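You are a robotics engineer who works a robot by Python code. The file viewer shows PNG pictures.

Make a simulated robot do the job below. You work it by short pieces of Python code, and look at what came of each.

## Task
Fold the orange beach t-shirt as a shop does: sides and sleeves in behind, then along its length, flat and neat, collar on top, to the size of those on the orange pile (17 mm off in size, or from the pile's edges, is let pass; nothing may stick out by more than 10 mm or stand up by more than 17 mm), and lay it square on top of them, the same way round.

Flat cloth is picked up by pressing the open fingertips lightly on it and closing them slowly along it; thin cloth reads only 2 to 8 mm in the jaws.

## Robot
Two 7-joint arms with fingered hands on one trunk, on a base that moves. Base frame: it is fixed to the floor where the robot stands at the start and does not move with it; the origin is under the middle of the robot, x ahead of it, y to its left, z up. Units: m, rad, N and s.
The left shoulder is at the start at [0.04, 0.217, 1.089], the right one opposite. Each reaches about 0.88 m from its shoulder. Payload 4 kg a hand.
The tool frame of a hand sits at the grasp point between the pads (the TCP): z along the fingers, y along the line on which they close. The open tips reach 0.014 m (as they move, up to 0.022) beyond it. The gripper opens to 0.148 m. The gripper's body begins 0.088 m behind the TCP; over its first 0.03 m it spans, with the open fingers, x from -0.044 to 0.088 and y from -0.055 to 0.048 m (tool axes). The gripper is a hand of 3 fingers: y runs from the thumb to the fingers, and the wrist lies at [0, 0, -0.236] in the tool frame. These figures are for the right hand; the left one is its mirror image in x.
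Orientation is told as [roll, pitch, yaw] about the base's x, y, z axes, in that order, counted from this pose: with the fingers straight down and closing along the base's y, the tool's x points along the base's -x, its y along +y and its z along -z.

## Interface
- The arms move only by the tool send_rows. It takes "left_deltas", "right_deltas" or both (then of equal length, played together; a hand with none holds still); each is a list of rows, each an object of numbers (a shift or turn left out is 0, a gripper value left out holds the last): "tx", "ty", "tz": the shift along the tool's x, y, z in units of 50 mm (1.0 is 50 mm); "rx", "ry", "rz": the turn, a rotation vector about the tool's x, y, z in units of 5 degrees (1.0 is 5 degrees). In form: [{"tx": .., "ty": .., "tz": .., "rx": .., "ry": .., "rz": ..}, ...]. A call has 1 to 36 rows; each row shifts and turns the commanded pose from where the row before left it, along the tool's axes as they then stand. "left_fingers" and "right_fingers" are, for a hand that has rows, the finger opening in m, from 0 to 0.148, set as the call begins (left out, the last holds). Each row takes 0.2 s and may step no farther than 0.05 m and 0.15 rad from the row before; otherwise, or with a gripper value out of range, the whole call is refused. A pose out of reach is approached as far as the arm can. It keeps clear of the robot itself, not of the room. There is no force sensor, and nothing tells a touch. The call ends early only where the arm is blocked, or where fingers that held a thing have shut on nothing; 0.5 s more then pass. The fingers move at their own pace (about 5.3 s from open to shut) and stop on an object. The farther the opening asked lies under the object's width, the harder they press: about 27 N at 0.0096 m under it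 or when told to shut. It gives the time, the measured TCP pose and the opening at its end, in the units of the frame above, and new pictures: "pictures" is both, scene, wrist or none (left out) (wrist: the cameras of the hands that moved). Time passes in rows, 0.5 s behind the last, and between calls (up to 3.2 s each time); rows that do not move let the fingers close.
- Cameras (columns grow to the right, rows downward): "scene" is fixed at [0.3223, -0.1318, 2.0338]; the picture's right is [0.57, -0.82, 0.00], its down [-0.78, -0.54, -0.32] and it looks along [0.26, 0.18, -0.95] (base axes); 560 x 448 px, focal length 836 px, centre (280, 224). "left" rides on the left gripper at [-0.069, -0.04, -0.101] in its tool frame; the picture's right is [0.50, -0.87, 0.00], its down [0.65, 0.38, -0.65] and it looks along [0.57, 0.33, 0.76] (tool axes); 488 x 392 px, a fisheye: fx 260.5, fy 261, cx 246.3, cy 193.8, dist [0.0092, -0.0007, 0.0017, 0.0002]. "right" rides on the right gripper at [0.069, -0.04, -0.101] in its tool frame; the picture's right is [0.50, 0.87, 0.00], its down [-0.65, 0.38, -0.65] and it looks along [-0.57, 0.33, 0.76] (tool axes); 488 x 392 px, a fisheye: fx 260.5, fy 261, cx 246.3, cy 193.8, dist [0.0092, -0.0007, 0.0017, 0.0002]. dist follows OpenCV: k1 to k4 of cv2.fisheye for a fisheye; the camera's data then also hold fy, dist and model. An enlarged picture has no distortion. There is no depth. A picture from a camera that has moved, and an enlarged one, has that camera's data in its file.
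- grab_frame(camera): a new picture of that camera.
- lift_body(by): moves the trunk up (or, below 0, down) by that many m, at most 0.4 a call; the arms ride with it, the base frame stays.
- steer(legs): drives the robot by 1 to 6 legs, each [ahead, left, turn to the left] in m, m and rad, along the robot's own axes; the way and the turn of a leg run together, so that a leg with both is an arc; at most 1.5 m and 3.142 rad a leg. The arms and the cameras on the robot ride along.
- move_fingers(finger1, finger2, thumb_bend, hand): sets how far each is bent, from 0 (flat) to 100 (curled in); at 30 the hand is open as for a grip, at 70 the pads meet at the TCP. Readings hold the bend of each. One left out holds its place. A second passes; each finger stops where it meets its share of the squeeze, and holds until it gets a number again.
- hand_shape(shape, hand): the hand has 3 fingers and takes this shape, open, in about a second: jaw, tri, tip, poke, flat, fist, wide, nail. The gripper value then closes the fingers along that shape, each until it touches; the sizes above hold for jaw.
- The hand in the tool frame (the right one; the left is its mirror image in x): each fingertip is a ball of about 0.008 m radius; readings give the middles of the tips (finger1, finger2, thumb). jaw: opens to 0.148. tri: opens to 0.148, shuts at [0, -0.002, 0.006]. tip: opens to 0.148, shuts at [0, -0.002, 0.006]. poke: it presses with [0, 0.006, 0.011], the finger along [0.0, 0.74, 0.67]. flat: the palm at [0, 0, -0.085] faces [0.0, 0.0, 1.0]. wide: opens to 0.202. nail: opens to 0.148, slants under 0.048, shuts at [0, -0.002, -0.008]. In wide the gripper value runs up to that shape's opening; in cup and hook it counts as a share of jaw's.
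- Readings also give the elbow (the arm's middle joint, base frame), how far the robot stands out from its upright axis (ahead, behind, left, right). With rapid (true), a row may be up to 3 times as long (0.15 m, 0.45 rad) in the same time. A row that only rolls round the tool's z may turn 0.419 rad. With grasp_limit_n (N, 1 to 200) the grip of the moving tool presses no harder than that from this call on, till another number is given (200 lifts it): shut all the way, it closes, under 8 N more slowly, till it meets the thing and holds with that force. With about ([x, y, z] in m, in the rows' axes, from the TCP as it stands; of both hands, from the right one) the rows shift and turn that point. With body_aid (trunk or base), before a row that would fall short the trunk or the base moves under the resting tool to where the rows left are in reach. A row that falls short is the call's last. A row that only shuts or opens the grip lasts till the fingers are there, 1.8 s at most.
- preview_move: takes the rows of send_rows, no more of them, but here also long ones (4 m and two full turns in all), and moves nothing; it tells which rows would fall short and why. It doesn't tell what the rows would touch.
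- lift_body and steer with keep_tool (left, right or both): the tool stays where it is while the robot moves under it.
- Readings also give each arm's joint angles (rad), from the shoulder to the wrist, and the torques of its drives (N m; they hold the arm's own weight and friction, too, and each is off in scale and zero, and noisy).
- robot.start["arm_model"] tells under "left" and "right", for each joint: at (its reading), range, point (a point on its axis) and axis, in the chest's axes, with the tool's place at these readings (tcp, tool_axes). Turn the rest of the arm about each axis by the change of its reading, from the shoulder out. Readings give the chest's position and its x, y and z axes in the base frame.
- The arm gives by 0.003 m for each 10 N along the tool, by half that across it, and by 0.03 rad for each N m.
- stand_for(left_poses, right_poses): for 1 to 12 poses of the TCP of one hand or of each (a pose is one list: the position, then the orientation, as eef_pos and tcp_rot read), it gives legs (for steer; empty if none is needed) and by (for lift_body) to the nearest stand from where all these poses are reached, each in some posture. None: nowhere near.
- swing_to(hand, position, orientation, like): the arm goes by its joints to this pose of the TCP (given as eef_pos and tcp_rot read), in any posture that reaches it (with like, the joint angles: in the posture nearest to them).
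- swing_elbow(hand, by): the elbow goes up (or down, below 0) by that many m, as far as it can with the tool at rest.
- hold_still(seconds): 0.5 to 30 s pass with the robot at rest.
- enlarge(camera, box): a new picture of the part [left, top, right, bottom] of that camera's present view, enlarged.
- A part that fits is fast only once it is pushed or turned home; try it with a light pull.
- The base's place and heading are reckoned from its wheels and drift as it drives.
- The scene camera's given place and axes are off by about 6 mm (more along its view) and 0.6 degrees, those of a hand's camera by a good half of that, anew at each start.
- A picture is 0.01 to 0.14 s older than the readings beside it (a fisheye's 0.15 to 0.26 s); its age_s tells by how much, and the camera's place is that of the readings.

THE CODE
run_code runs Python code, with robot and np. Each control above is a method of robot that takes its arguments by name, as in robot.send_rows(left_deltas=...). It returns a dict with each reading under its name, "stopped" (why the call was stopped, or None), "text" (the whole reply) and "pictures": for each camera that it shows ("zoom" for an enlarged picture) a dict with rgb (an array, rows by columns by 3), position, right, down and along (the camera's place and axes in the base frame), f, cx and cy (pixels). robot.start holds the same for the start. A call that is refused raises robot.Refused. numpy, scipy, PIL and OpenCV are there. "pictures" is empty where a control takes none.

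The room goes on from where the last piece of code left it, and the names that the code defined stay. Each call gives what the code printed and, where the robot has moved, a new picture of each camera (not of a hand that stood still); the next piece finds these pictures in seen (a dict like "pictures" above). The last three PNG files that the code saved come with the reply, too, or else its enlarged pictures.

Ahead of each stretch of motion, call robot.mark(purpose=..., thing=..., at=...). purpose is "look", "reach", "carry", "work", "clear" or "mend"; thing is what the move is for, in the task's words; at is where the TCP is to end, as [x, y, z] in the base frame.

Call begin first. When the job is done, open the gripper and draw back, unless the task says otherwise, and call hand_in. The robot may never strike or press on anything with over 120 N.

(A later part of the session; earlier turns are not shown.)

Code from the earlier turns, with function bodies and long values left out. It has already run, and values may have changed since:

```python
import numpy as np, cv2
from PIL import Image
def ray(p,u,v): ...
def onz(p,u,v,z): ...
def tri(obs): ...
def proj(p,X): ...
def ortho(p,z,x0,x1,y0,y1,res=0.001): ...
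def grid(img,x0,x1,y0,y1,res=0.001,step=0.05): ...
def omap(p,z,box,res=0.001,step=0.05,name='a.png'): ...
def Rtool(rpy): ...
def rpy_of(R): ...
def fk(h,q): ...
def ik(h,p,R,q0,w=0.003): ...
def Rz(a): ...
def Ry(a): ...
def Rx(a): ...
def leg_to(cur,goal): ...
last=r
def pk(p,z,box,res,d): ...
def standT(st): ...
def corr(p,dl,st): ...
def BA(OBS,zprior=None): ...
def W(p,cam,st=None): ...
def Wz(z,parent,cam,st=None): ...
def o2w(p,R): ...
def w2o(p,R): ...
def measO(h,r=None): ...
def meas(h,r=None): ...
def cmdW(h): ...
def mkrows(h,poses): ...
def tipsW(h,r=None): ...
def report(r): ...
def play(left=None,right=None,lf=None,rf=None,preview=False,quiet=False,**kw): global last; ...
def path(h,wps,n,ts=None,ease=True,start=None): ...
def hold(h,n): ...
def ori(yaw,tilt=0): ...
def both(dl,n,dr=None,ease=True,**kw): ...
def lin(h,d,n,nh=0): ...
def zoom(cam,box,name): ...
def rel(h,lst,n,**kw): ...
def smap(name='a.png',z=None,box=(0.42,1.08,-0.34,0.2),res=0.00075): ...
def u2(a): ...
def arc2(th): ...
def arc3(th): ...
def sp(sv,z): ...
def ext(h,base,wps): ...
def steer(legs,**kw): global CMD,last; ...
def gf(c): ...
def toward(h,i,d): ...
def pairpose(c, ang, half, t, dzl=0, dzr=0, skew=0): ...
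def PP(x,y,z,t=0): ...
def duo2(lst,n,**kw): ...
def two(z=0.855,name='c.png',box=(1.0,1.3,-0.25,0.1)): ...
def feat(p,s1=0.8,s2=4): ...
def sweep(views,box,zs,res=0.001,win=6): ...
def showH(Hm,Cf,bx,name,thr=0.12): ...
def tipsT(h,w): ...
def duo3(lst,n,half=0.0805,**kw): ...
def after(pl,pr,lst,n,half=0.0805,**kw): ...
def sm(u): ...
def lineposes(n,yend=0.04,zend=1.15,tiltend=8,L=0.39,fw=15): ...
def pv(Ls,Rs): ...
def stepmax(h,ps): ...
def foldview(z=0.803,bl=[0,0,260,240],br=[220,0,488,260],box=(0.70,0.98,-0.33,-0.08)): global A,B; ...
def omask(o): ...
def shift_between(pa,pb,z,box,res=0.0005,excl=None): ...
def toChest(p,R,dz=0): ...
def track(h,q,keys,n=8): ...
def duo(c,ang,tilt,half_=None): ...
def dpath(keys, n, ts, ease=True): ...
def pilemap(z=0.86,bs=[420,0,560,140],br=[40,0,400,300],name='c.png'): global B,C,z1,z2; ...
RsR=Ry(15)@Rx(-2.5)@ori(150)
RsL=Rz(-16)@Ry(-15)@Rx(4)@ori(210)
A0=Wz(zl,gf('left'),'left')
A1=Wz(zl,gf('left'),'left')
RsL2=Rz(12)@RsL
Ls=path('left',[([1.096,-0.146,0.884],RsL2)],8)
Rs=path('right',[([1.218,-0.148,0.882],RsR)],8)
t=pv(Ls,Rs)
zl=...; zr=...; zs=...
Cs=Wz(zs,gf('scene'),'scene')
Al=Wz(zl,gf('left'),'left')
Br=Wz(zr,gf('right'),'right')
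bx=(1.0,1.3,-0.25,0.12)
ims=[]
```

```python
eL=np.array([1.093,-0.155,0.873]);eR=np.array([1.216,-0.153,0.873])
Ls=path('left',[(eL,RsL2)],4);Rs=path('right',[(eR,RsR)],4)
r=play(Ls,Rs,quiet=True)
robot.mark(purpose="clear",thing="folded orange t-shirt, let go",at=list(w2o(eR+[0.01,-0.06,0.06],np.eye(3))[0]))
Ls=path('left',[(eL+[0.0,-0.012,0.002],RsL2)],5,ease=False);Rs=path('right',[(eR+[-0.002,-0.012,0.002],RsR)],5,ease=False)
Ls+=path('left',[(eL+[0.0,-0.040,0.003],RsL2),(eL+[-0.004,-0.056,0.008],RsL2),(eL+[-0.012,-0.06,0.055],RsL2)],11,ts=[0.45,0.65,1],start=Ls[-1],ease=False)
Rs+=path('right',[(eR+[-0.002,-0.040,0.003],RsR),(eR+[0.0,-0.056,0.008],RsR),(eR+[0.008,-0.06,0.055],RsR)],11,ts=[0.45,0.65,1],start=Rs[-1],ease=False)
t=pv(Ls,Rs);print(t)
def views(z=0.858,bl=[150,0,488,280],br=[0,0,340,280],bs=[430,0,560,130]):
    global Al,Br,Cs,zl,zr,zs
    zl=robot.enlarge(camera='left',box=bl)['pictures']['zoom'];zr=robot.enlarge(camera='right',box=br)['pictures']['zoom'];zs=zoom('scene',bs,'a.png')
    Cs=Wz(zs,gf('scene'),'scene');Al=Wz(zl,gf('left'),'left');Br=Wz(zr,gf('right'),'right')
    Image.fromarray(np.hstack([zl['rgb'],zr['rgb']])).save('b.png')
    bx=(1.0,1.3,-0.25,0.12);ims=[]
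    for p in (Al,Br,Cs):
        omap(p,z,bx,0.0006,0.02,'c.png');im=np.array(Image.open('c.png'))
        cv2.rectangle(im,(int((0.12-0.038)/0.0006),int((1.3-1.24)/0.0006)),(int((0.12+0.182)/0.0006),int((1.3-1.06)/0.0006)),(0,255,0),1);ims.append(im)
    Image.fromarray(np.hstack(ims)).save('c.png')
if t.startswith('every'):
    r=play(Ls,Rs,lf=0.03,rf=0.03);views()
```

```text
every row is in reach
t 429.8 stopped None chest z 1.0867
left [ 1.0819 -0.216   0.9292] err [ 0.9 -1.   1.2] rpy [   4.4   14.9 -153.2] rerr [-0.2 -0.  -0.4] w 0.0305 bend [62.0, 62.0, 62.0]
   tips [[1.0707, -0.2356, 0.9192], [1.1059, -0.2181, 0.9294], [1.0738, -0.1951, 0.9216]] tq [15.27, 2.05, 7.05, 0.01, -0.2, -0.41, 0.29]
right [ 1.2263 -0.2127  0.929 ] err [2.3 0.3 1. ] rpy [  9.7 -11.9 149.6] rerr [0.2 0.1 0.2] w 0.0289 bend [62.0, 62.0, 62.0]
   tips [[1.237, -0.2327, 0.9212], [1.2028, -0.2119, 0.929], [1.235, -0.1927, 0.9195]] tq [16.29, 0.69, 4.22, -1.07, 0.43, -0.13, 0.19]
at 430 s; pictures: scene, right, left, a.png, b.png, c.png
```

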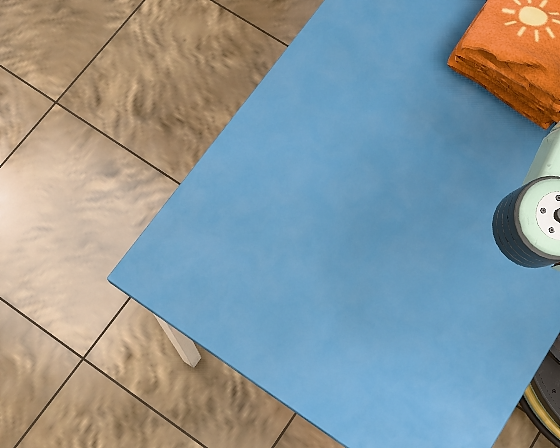

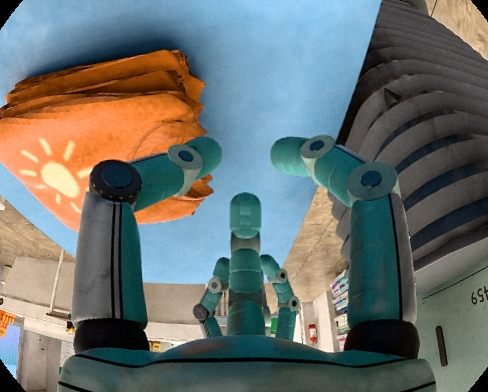

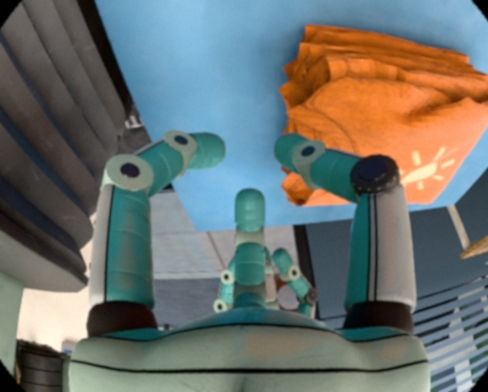

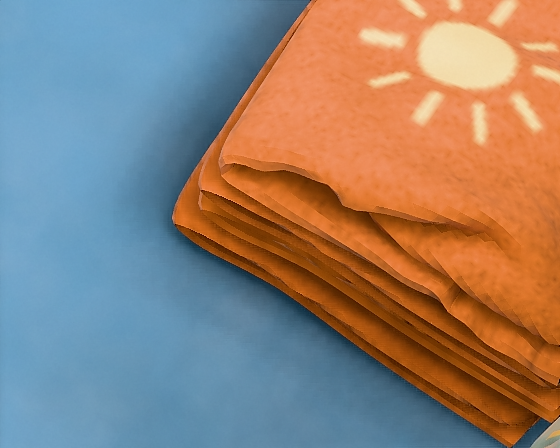

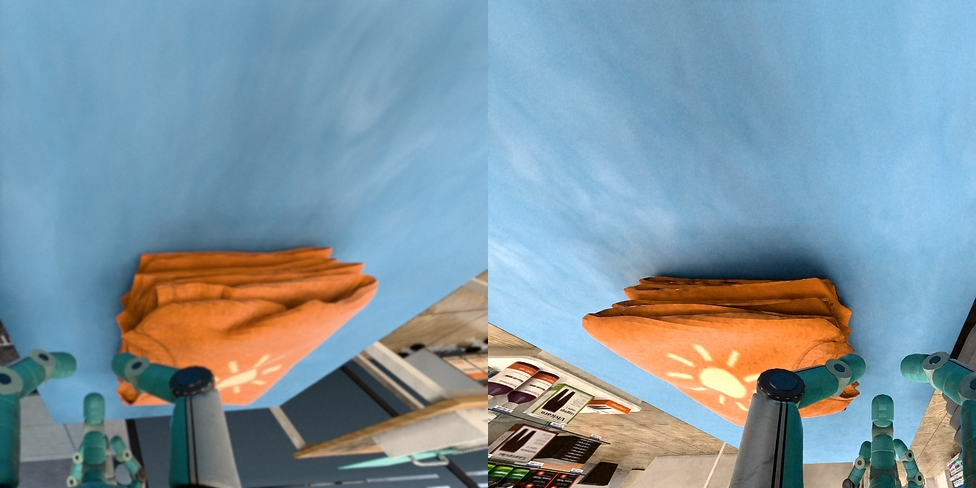

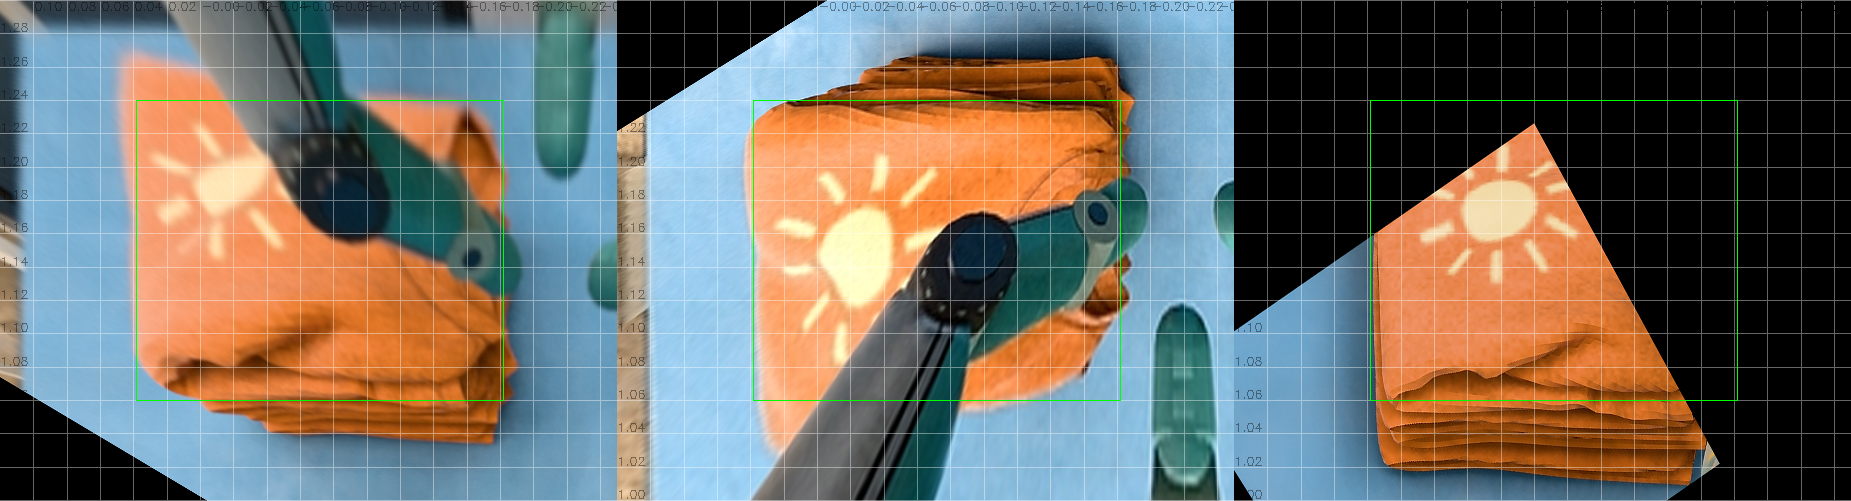

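```python
zl=zoom('left',[270,20,488,220],'a.png');zr=zoom('right',[0,40,230,240],'b.png');zs=robot.enlarge(camera='scene',box=[440,0,560,120])['pictures']['zoom']
Cs=Wz(zs,gf('scene'),'scene');Al=Wz(zl,gf('left'),'left');Br=Wz(zr,gf('right'),'right')
bx=(1.04,1.26,-0.20,0.06)
Hm,Cf=sweep([Al,Br,Cs],bx,np.arange(0.835,0.90,0.001));showH(Hm,Cf,bx,'c.png')
```

```text
at 430 s; pictures: a.png, b.png, c.png
```

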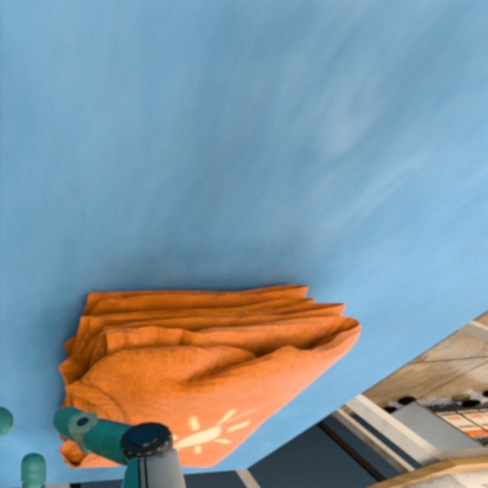

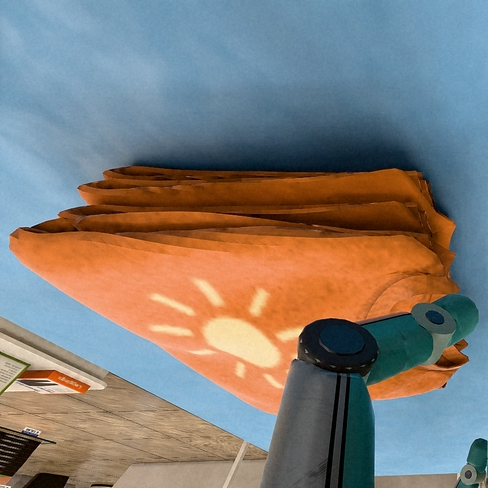

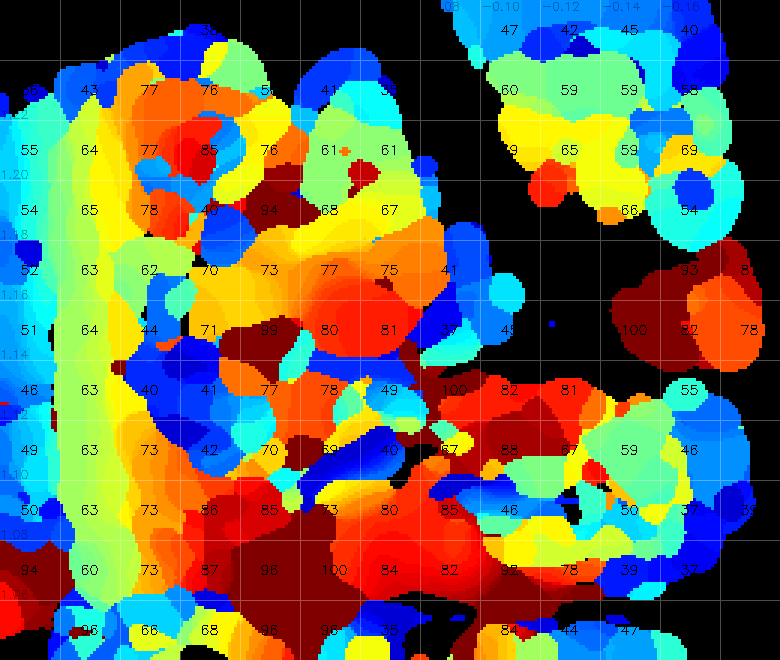

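```python
eR=np.array([1.225,-0.175,1.0]);eL=np.array([0.99,-0.22,1.0])
robot.mark(purpose="look",thing="folded orange t-shirt on the pile",at=list(w2o(eR,np.eye(3))[0]))
Rs=path('right',[(eR,ori(232,28))],16);Ls=path('left',[(eL,ori(200,0))],16)
print(stepmax('right',Rs));t=pv(Ls,Rs);print(t)
if t.startswith('every') and stepmax('right',Rs)[1]<0.149:
    r=play(Ls,Rs,rf=0.06)
    zr=zoom('right',[90,0,350,200],'a.png');V1=Wz(zr,gf('right'),'right');print(V1['position'],V1['f'])
```

```text
(np.float64(0.006340956072673737), np.float64(0.12323569256820935))
every row is in reach
t 433.8 stopped None chest z 1.0867
left [ 0.9902 -0.221   1.0009] err [ 0.2 -1.   0.9] rpy [   0.    -0.2 -160.2] rerr [-0.1  0.2 -0.2] w 0.0305 bend [62.0, 62.0, 62.0]
   tips [[0.9747, -0.2395, 0.9952], [1.013, -0.2259, 0.9948], [0.9826, -0.1995, 0.9947]] tq [15.13, 1.35, 6.07, -0.87, -0.13, -0.26, 0.15]
right [ 1.2274 -0.1744  1.0016] err [2.4 0.6 1.6] rpy [ -18.4   21.7 -131.4] rerr [0.2 0.2 0.2] w 0.0594 bend [54.0, 53.0, 54.0]
   tips [[1.2614, -0.1587, 1.0033], [1.222, -0.2049, 0.9781], [1.1975, -0.1509, 1.0073]] tq [15.18, -1.82, 3.85, -3.1, 0.15, -0.29, 0.17]
[ 1.2397 -0.153   1.1258] 349.7
at 434 s; pictures: scene, right, left, a.png
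```

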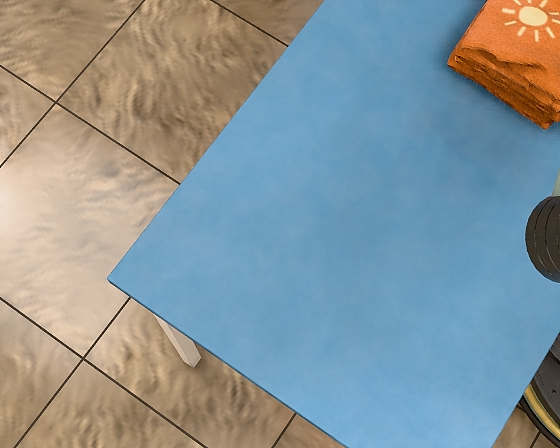

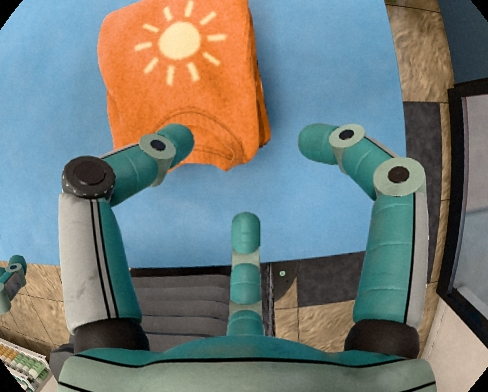

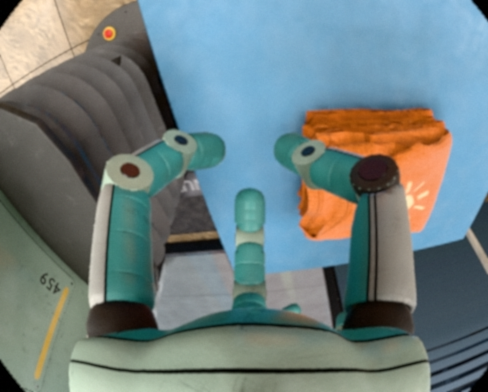

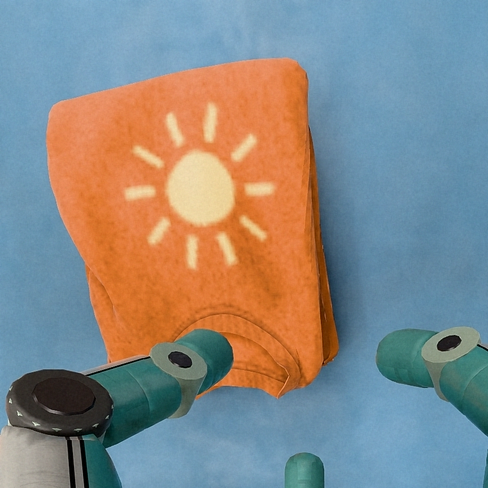

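```python
def mosaic(cam,z=0.865,box=(1.03,1.27,-0.21,0.07),f=800):
    raw=gf(cam);par=W(raw,cam);o=par['position']
    cs=np.array([[x,y,z] for x in box[:2] for y in box[2:]]);uv=proj(par,cs);lo=uv.min(0);hi=uv.max(0)
    lo=np.maximum(lo,0);hi=np.minimum(hi,[488,392]);tiles=[]
    nx=2;ny=2;w=(hi-lo)/[nx,ny]
    for i in range(nx):
        for j in range(ny):
            a=lo+w*[i,j]-6;b=a+w+12;bx_=[int(max(0,a[0])),int(max(0,a[1])),int(min(488,b[0])),int(min(392,b[1]))]
            tiles.append(Wz(robot.enlarge(camera=cam,box=bx_)['pictures']['zoom'],raw,cam))
    tiles.append(Wz(robot.enlarge(camera=cam,box=[int(lo[0]),int(lo[1]),int(hi[0]),int(hi[1])])['pictures']['zoom'],raw,cam))
    h=o[2]-z;Wd=int((box[3]-box[2]+0.04)/h*f);Ht=int((box[1]-box[0]+0.04)/h*f)
    v=dict(position=o,right=np.array([0,-1.,0]),down=np.array([-1.,0,0]),along=np.array([0,0,-1.]),f=f,cx=(box[3]+0.02-o[1])/h*f,cy=(box[1]+0.02-o[0])/h*f)
    U,Vv=np.meshgrid(np.arange(Wd),np.arange(Ht));G=np.stack([o[0]-(Vv-v['cy'])/f*h,o[1]-(U-v['cx'])/f*h,np.full(U.shape,z)],-1)
    acc=np.zeros((Ht,Wd,3));ws=np.zeros((Ht,Wd))
    for k,t_ in enumerate(tiles):
        q=proj(t_,G).astype(np.float32);hh,ww=t_['rgb'].shape[:2]
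        wt=np.clip(np.minimum(np.minimum(q[...,0],ww-1-q[...,0]),np.minimum(q[...,1],hh-1-q[...,1]))/40,0,1)*(1 if k<len(tiles)-1 else 0.02)
        acc+=cv2.remap(t_['rgb'],q[...,0],q[...,1],cv2.INTER_LINEAR)*wt[...,None];ws+=wt
    v['rgb']=np.uint8(acc/np.maximum(ws,1e-6)[...,None]);return v
V1=mosaic('right');Image.fromarray(V1['rgb']).save('a.png')
VL=mosaic('left')
r=play(None,path('right',[(np.array([1.125,-0.175,1.0]),ori(240,28))],6))
V2=mosaic('right');Image.fromarray(V2['rgb']).save('b.png')
bx=(1.04,1.26,-0.20,0.06)
Hm,Cf=sweep([V1,V2],bx,np.arange(0.835,0.90,0.001),win=5);showH(Hm,Cf,bx,'c.png')
```

```text
t 435.9 stopped None chest z 1.0867
left [ 0.9896 -0.2211  1.0009] err [-0.4 -1.1  0.9] rpy [   0.    -0.1 -160.2] rerr [-0.   0.1 -0.2] w 0.0305 bend [62.0, 62.0, 62.0]
   tips [[0.9741, -0.2395, 0.9951], [1.0124, -0.2259, 0.9949], [0.982, -0.1996, 0.9947]] tq [13.85, 2.16, 6.32, -0.71, -0.16, -0.2, 0.13]
right [ 1.1266 -0.1745  1.0013] err [1.6 0.5 1.3] rpy [ -14.9   24.  -123.4] rerr [ 0.  -0.  -0.2] w 0.0594 bend [54.0, 53.0, 54.0]
   tips [[1.1584, -0.155, 1.0052], [1.1264, -0.2054, 0.9777], [1.0939, -0.1546, 1.0048]] tq [16.69, 0.28, 3.78, -2.59, 0.06, -0.21, 0.17]
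at 436 s; pictures: scene, right, a.png, b.png, c.png
```

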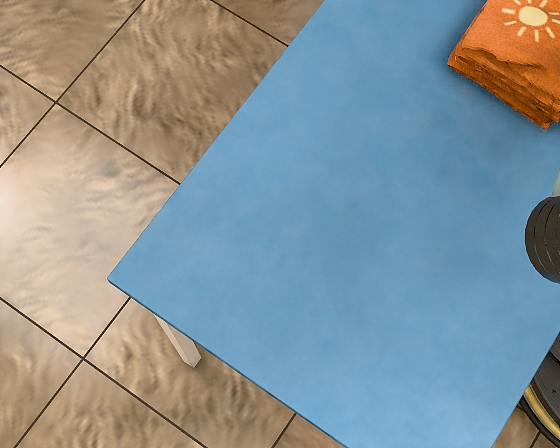

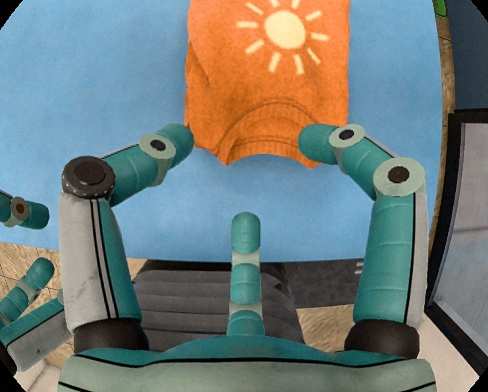

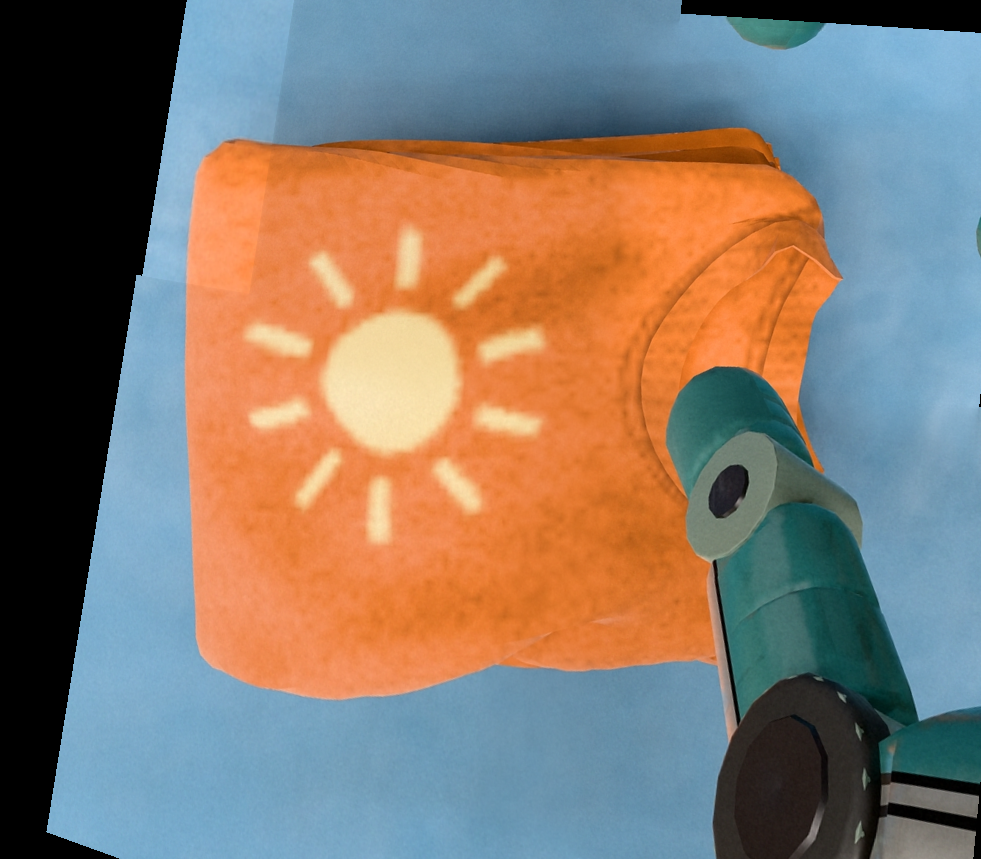

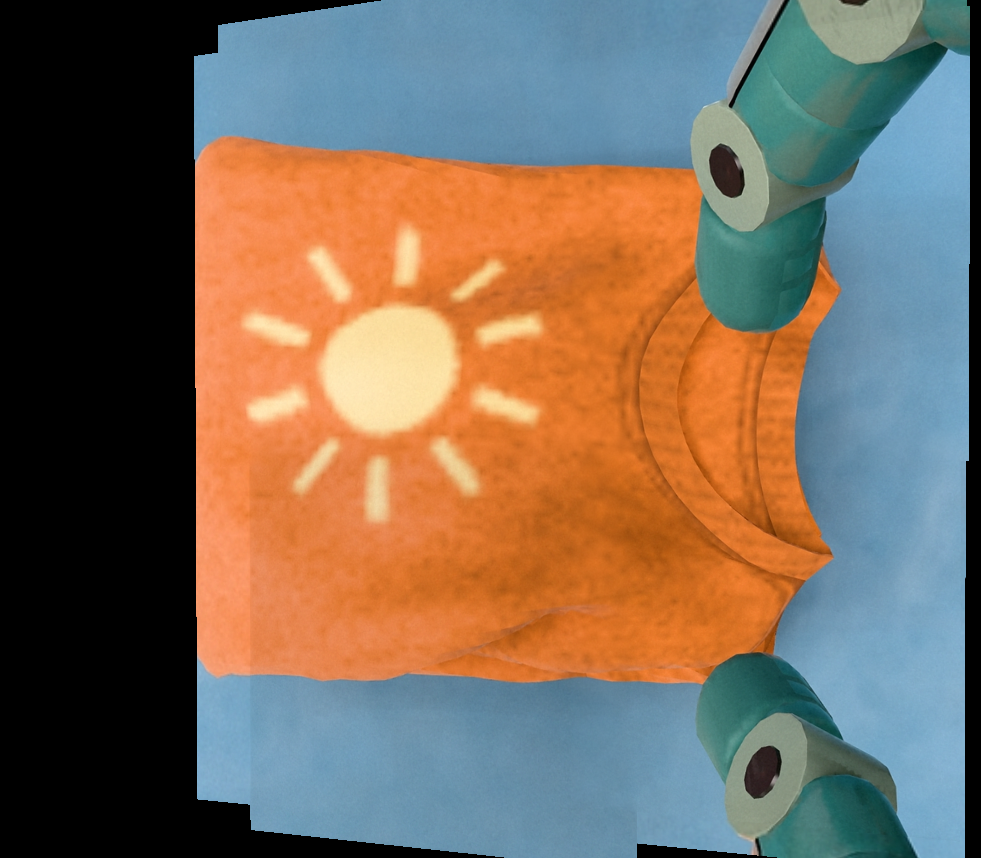

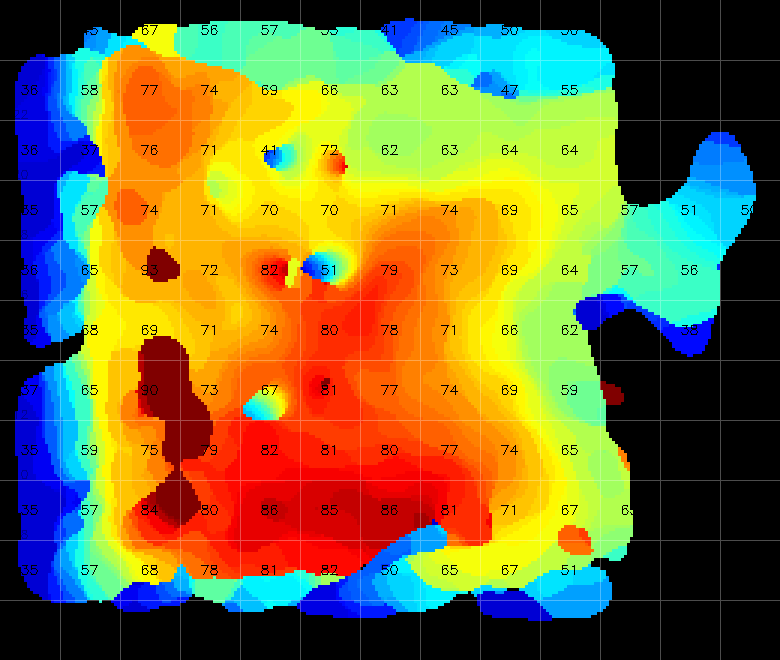

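```python
zs=zoom('scene',[445,20,545,110],'a.png');zs2=zoom('scene',[490,50,560,130],'b.png');zl=zoom('left',[290,95,460,250],'c.png')
```

```text
at 436 s; pictures: a.png, b.png, c.png
```

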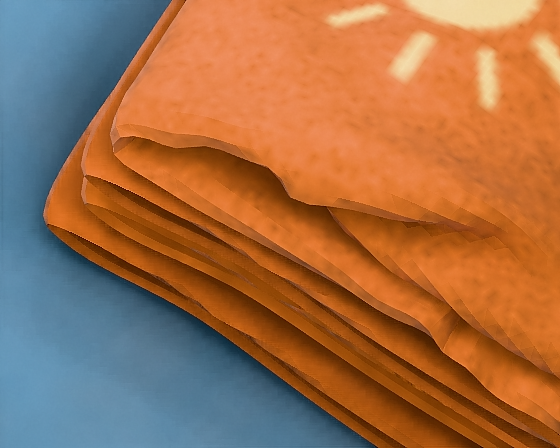

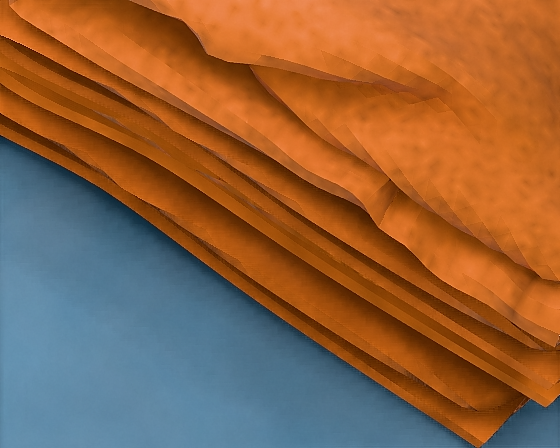

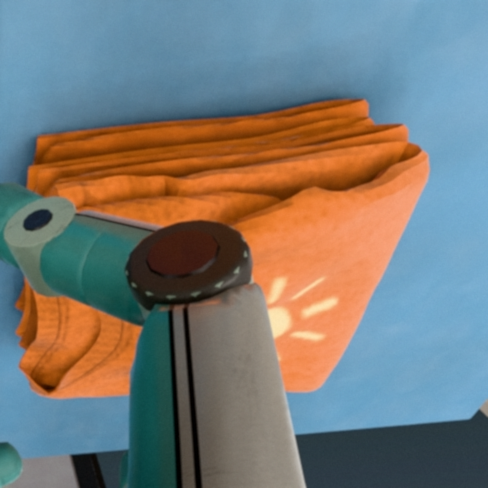

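```python
def scn(): return Wz(robot.enlarge(camera='scene',box=[445,0,560,115])['pictures']['zoom'],gf('scene'),'scene')
S1=scn()
H0=Hm.copy()
Hs,Cs_=sweep([V2,S1],bx,np.arange(0.835,0.90,0.001),win=6);showH(Hs,Cs_,bx,'a.png')
Hs2,Cs2=sweep([V2,VL],bx,np.arange(0.835,0.90,0.001),win=6);showH(Hs2,Cs2,bx,'b.png')
```

```text
at 436 s; pictures: a.png, b.png
```

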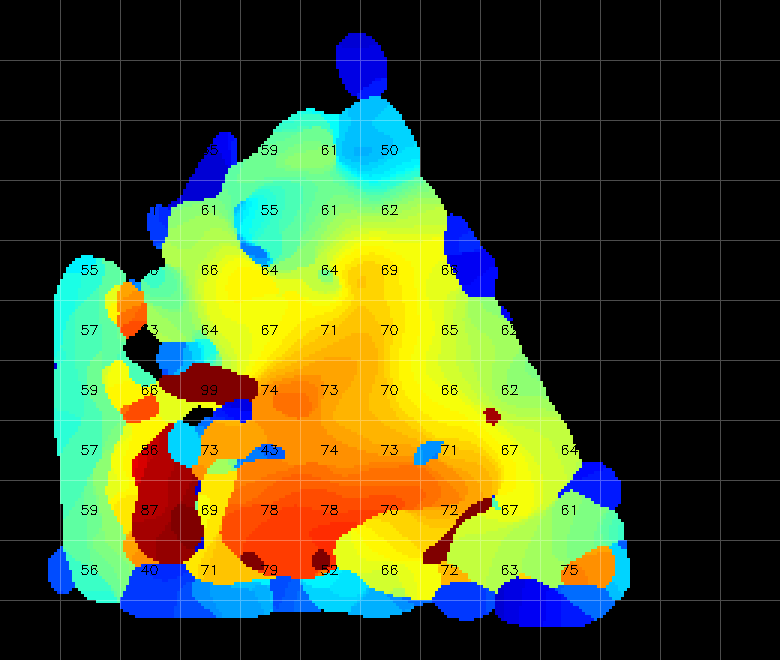

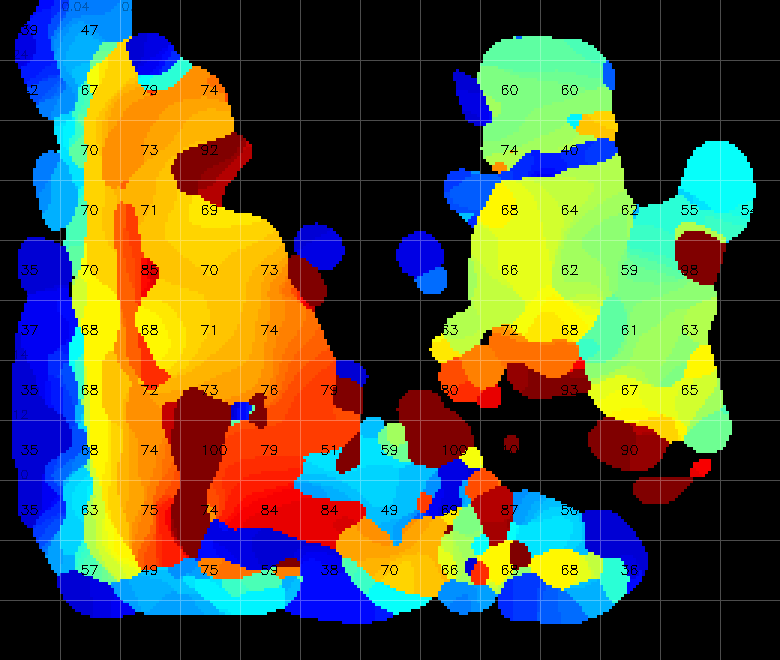

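```python
Rp=ori(210,0);view2=(np.array([1.125,-0.175,1.0]),ori(240,28))
p1=np.array([1.104,-0.030,0.8625]);p2=np.array([1.108,-0.062,0.8625])
robot.mark(purpose="work",thing="folded orange t-shirt, pat it flat",at=list(w2o(p1,np.eye(3))[0]))
Rs=path('right',[(p1+[0,-0.01,0.055],ori(214,4)),(p1,Rp)],14,ts=[0.65,1]);Rs+=[Rs[-1]]*2
Rs+=path('right',[((p1+p2)/2+[0,0,0.036],Rp),(p2,Rp)],8,start=Rs[-1]);Rs+=[Rs[-1]]*2
t=pv(None,Rs);print(t)
if t.startswith('every'):
    r=play(None,Rs,rf=0.05)
    zs=zoom('scene',[445,20,545,110],'a.png')
    Rs=path('right',[(p2+[0,0,0.05],Rp),view2],12,ts=[0.35,1]);r=play(None,Rs,rf=0.06)
    V2b=mosaic('right');S2=scn();zs=zoom('scene',[445,20,545,110],'b.png')
    Hs,Cs_=sweep([V2b,S2],bx,np.arange(0.835,0.90,0.001),win=6);showH(Hs,Cs_,bx,'c.png')
```

```text
every row is in reach
t 441.3 stopped None chest z 1.0868
left [ 0.9894 -0.2215  1.001 ] err [-0.6 -1.5  1. ] rpy [   0.    -0.1 -160.2] rerr [-0.   0.1 -0.2] w 0.0305 bend [62.0, 62.0, 62.0]
   tips [[0.9739, -0.2399, 0.9952], [1.0122, -0.2264, 0.995], [0.9818, -0.2, 0.9948]] tq [14.35, 1.33, 6.65, -1.36, -0.19, -0.21, 0.24]
right [ 1.1099 -0.06    0.8669] err [1.9 2.  4.4] rpy [  -0.2    0.  -150. ] rerr [ 0.2  0.1 -0. ] w 0.0502 bend [56.0, 57.0, 56.0]
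   tips [[1.1433, -0.06, 0.8612], [1.0936, -0.0873, 0.8606], [1.0934, -0.0319, 0.8607]] tq [19.48, 0.12, 3.3, -0.67, 0.56, 0.12, 0.2]
t 444.4 stopped None chest z 1.0878
left [ 0.9897 -0.2214  1.001 ] err [-0.3 -1.4  1. ] rpy [   0.    -0.1 -160.2] rerr [-0.   0.1 -0.2] w 0.0305 bend [62.0, 62.0, 62.0]
   tips [[0.9742, -0.2398, 0.9952], [1.0125, -0.2262, 0.995], [0.9821, -0.1999, 0.9948]] tq [13.9, 1.49, 6.03, -0.95, -0.22, -0.22, 0.09]
right [ 1.1276 -0.1735  1.0007] err [2.6 1.5 0.7] rpy [ -15.1   24.1 -123.3] rerr [ 0.2  0.1 -0.1] w 0.0599 bend [54.0, 54.0, 54.0]
   tips [[1.1603, -0.1543, 1.0044], [1.1275, -0.2041, 0.9778], [1.095, -0.1535, 1.0046]] tq [17.74, 0.42, 4.07, -2.62, 0.19, -0.1, 0.17]
at 444 s; pictures: scene, a.png, b.png, c.png
```

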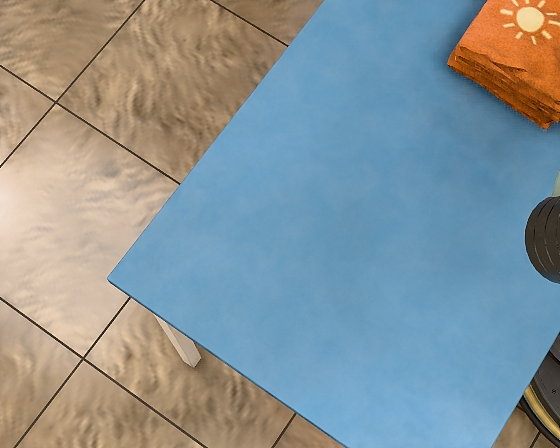

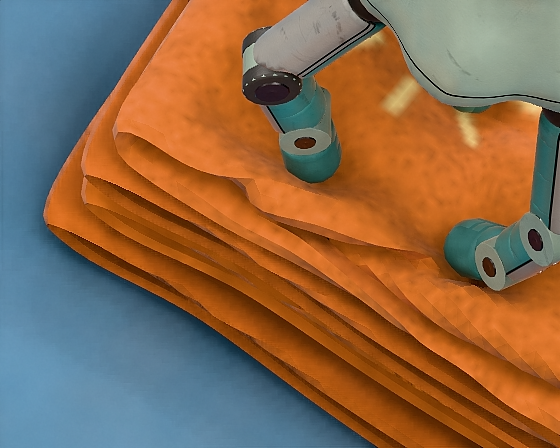

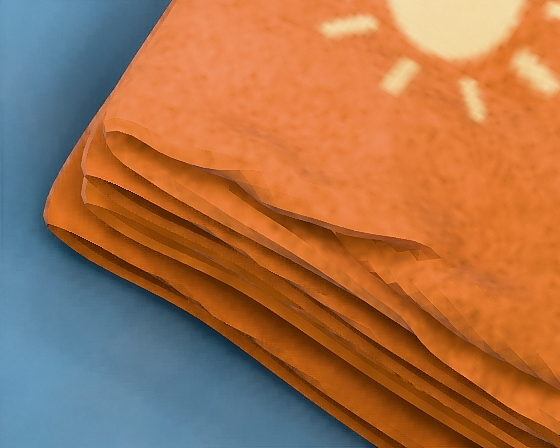

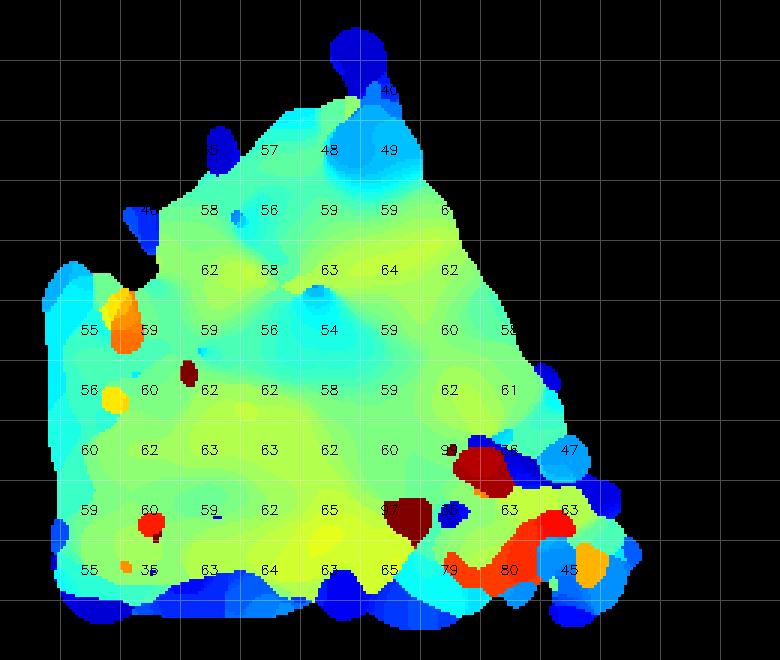

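```python
Rp=ori(240,0);view1=(np.array([1.225,-0.175,1.0]),ori(232,28))
p1=np.array([1.192,-0.002,0.8635]);p2=np.array([1.190,-0.078,0.8635])
robot.mark(purpose="work",thing="folded orange t-shirt, pat it flat",at=list(w2o(p1,np.eye(3))[0]))
Rs=path('right',[(p1+[-0.004,-0.012,0.05],ori(240,3)),(p1,Rp)],14,ts=[0.65,1]);Rs+=[Rs[-1]]*2
Rs+=path('right',[(p1+[0,-0.008,0.03],Rp),(p2+[0,0.008,0.03],Rp),(p2,Rp)],10,start=Rs[-1]);Rs+=[Rs[-1]]*2
t=pv(None,Rs);print(t)
if t.startswith('every'):
    r=play(None,Rs,rf=0.05)
    robot.mark(purpose="clear",thing="folded orange t-shirt",at=list(w2o(view1[0],np.eye(3))[0]))
    Rs=path('right',[(p2+[0,0,0.05],Rp),view1],12,ts=[0.35,1]);r=play(None,Rs,rf=0.10)
    V1b=mosaic('right');S3=scn();VLb=mosaic('left');Image.fromarray(V1b['rgb']).save('a.png')
    Hs,Cs_=sweep([V1b,S3],bx,np.arange(0.835,0.90,0.001),win=6);showH(Hs,Cs_,bx,'b.png')
    Hs2,Cs2=sweep([V1b,V2b],bx,np.arange(0.835,0.90,0.001),win=6);showH(Hs2,Cs2,bx,'c.png')
```

```text
every row is in reach
t 450.4 stopped None chest z 1.0878
left [ 0.99   -0.2212  1.0009] err [ 0.  -1.2  0.9] rpy [   0.    -0.1 -160.2] rerr [-0.   0.1 -0.2] w 0.0305 bend [62.0, 62.0, 62.0]
   tips [[0.9745, -0.2397, 0.9951], [1.0128, -0.2261, 0.9949], [0.9824, -0.1997, 0.9947]] tq [14.35, 1.02, 6.07, -1.35, -0.08, -0.3, 0.19]
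right [ 1.1925 -0.0763  0.8668] err [2.5 1.7 3.3] rpy [  -0.3    0.2 -120.1] rerr [ 0.3  0.1 -0.1] w 0.0502 bend [57.0, 57.0, 56.0]
   tips [[1.2212, -0.0588, 0.8609], [1.1918, -0.1084, 0.8606], [1.1644, -0.0597, 0.8617]] tq [18.72, -0.31, 3.45, -0.77, 0.52, 0.07, 0.18]
t 454.1 stopped None chest z 1.0878
left [ 0.9903 -0.221   1.0009] err [ 0.3 -1.   0.9] rpy [   0.    -0.1 -160.2] rerr [-0.   0.1 -0.2] w 0.0305 bend [62.0, 62.0, 62.0]
   tips [[0.9748, -0.2394, 0.9951], [1.0131, -0.2259, 0.9949], [0.9827, -0.1995, 0.9947]] tq [14.47, 0.85, 5.85, -1.46, -0.17, -0.25, 0.18]
right [ 1.2274 -0.1746  1.001 ] err [2.4 0.4 1. ] rpy [ -18.2   21.7 -131.4] rerr [0.1 0.1 0.1] w 0.0996 bend [43.0, 43.0, 43.0]
   tips [[1.2807, -0.1531, 1.0061], [1.2197, -0.2227, 0.9687], [1.1812, -0.1401, 1.0125]] tq [15.64, -2.75, 3.85, -3.24, 0.17, -0.15, 0.26]
at 454 s; pictures: scene, right, a.png, b.png, c.png
```

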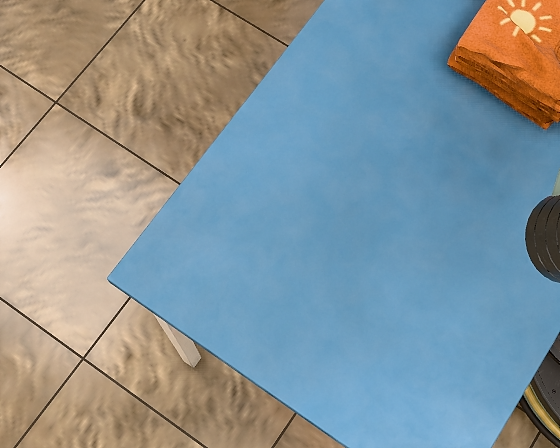

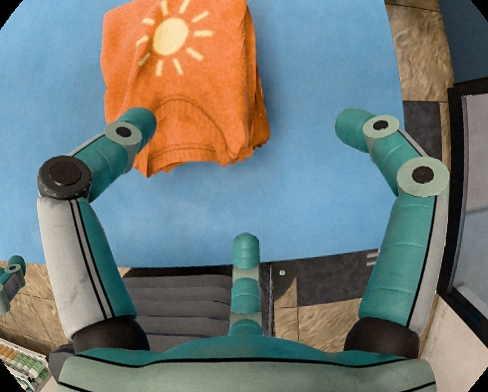

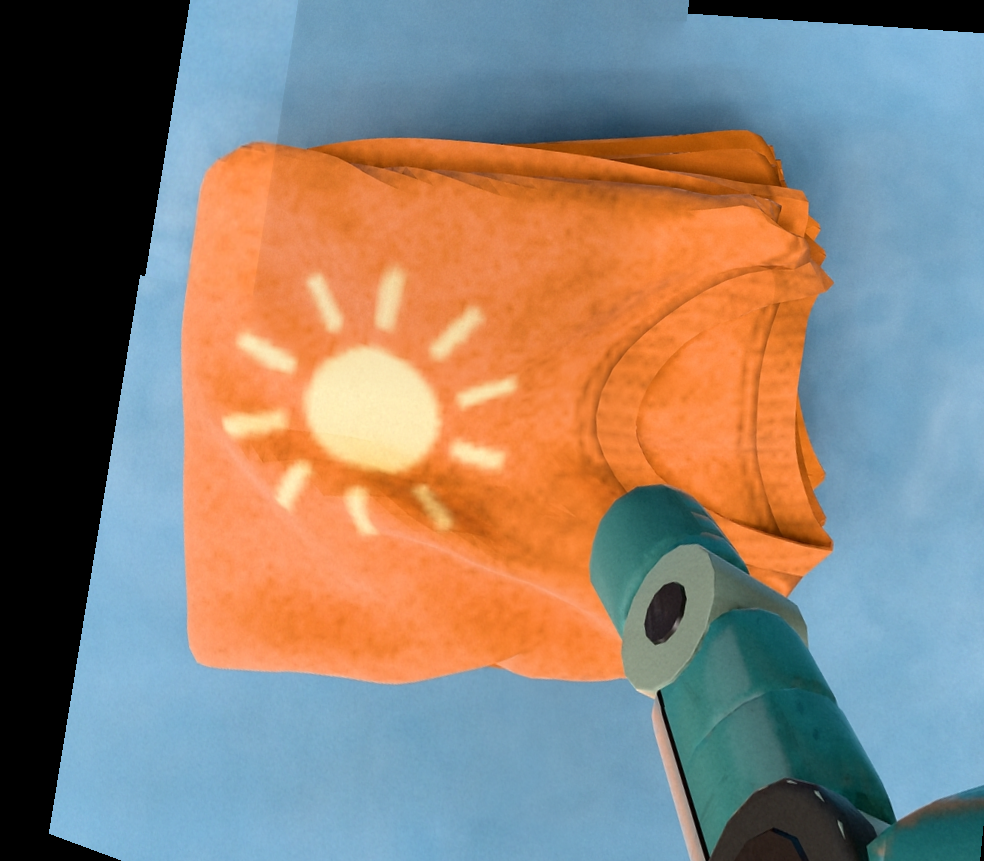

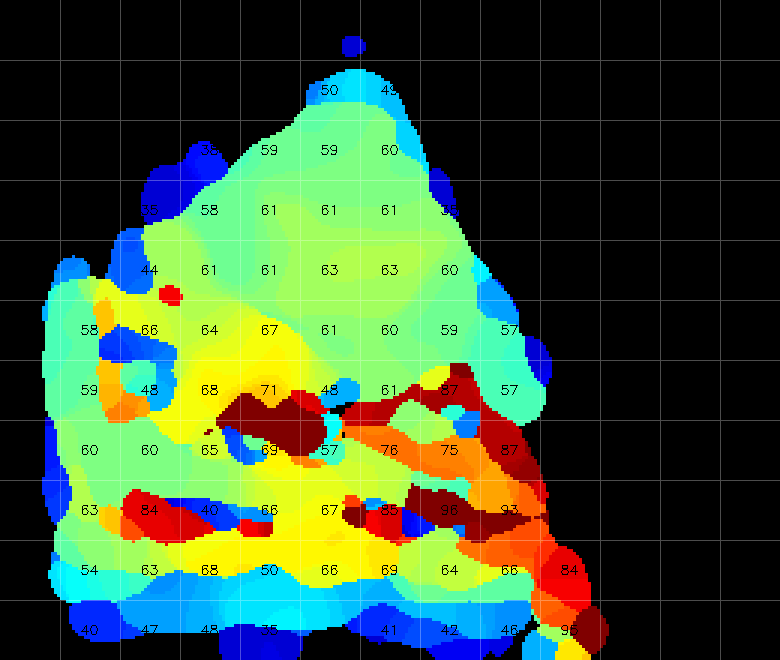

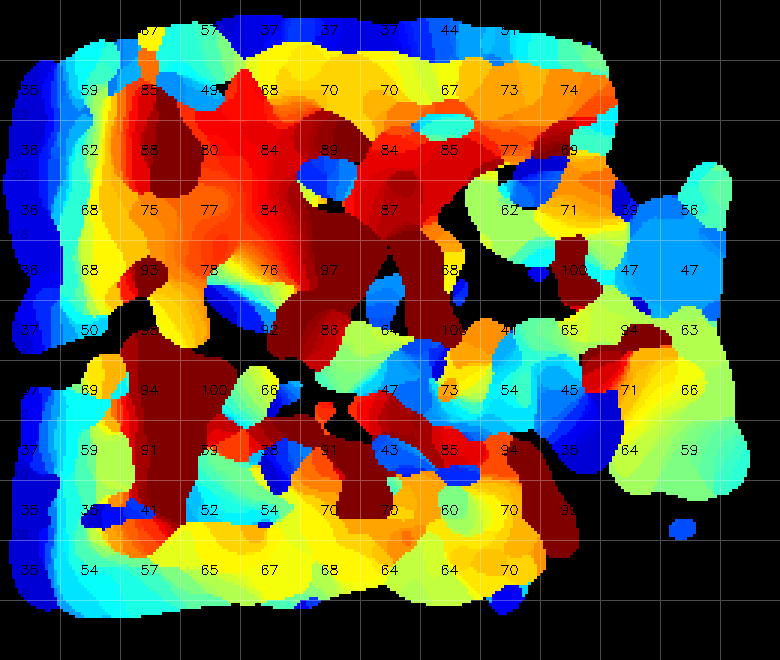

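```python
zs=zoom('scene',[450,0,560,120],'a.png');zl=zoom('left',[290,95,460,250],'b.png')
Hs2,Cs2=sweep([V1b,VLb,S3],bx,np.arange(0.845,0.90,0.001),win=6);showH(Hs2,Cs2,bx,'c.png')
```

```text
at 454 s; pictures: a.png, b.png, c.png
```

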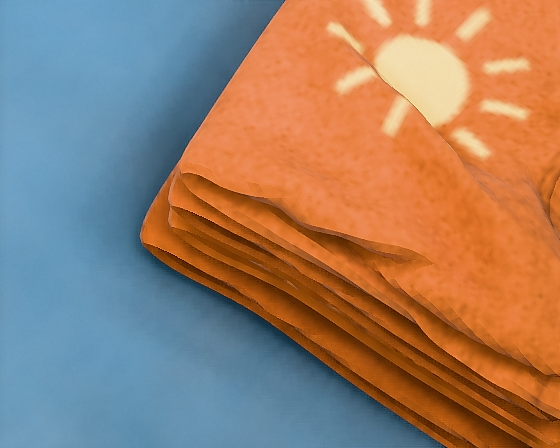

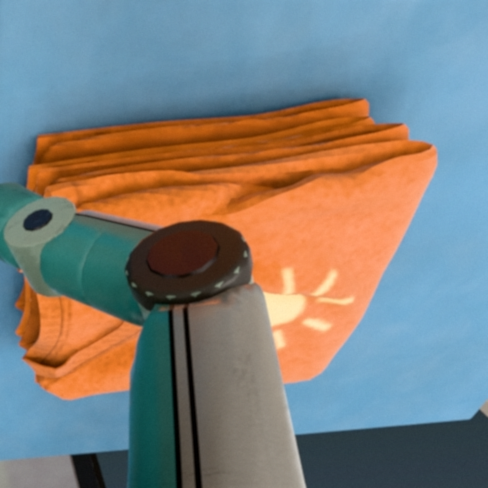

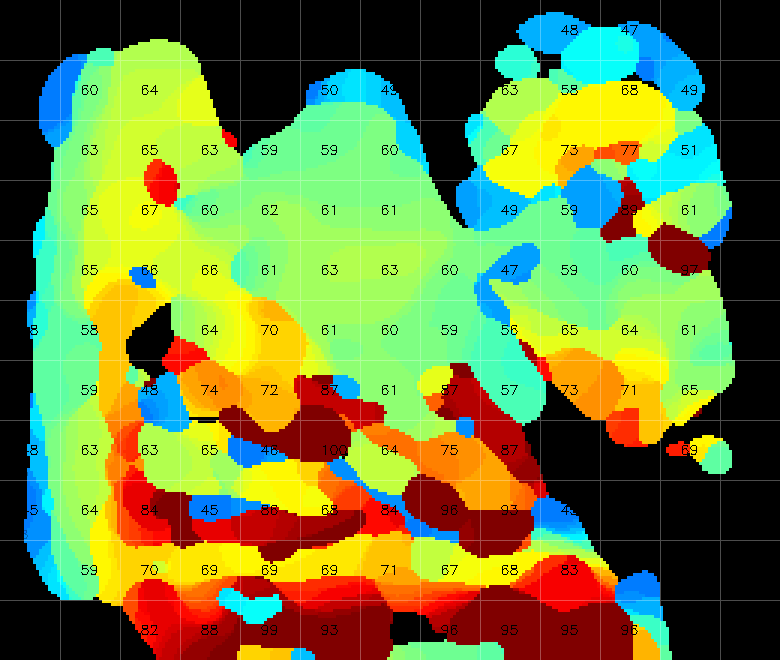

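```python
Rk=ori(235,15);T2=np.array(last['right_fingertips'])[1]@Rk.T;print(np.array(last['right_fingertips'])@Rk.T)
k0=np.array([1.146,-0.050,0.8625])-T2;k1=k0+[0.012,-0.009,0]
robot.mark(purpose="mend",thing="folded orange t-shirt, smooth the ruck out",at=list(w2o(k1,np.eye(3))[0]))
Rs=path('right',[(k0+[0,0,0.04],Rk),(k0,Rk)],13,ts=[0.65,1]);Rs+=path('right',[(k1,Rk)],4,start=Rs[-1],ease=False)
t=pv(None,Rs);print(t)
if t.startswith('every'):
    r=play(None,Rs)
    zs=zoom('scene',[450,0,560,120],'a.png');zl=zoom('left',[290,95,460,250],'b.png')
```

```text
[[ 0.0522  0.0246  0.0009]
 [-0.0047 -0.0545 -0.0207]
 [-0.048   0.0339  0.0027]]
every row is in reach
t 458.1 stopped None chest z 1.0878
left [ 0.9897 -0.221   1.0009] err [-0.3 -1.   0.9] rpy [   0.    -0.1 -160.2] rerr [-0.   0.1 -0.2] w 0.0305 bend [62.0, 62.0, 62.0]
   tips [[0.9742, -0.2394, 0.9951], [1.0125, -0.2258, 0.9949], [0.9821, -0.1995, 0.9947]] tq [14.45, 1.32, 6.27, -0.51, -0.17, -0.11, 0.24]
right [ 1.1642 -0.0036  0.8847] err [1.4 0.9 1.5] rpy [  -8.8   12.4 -126.2] rerr [ 0.2 -0.  -0.3] w 0.1002 bend [43.0, 43.0, 43.0]
   tips [[1.2165, 0.0207, 0.8857], [1.1592, -0.058, 0.8638], [1.1163, 0.0305, 0.8875]] tq [22.08, 0.12, 4.7, -1.22, 0.27, -0.07, 0.2]
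at 458 s; pictures: scene, right, a.png, b.png
```

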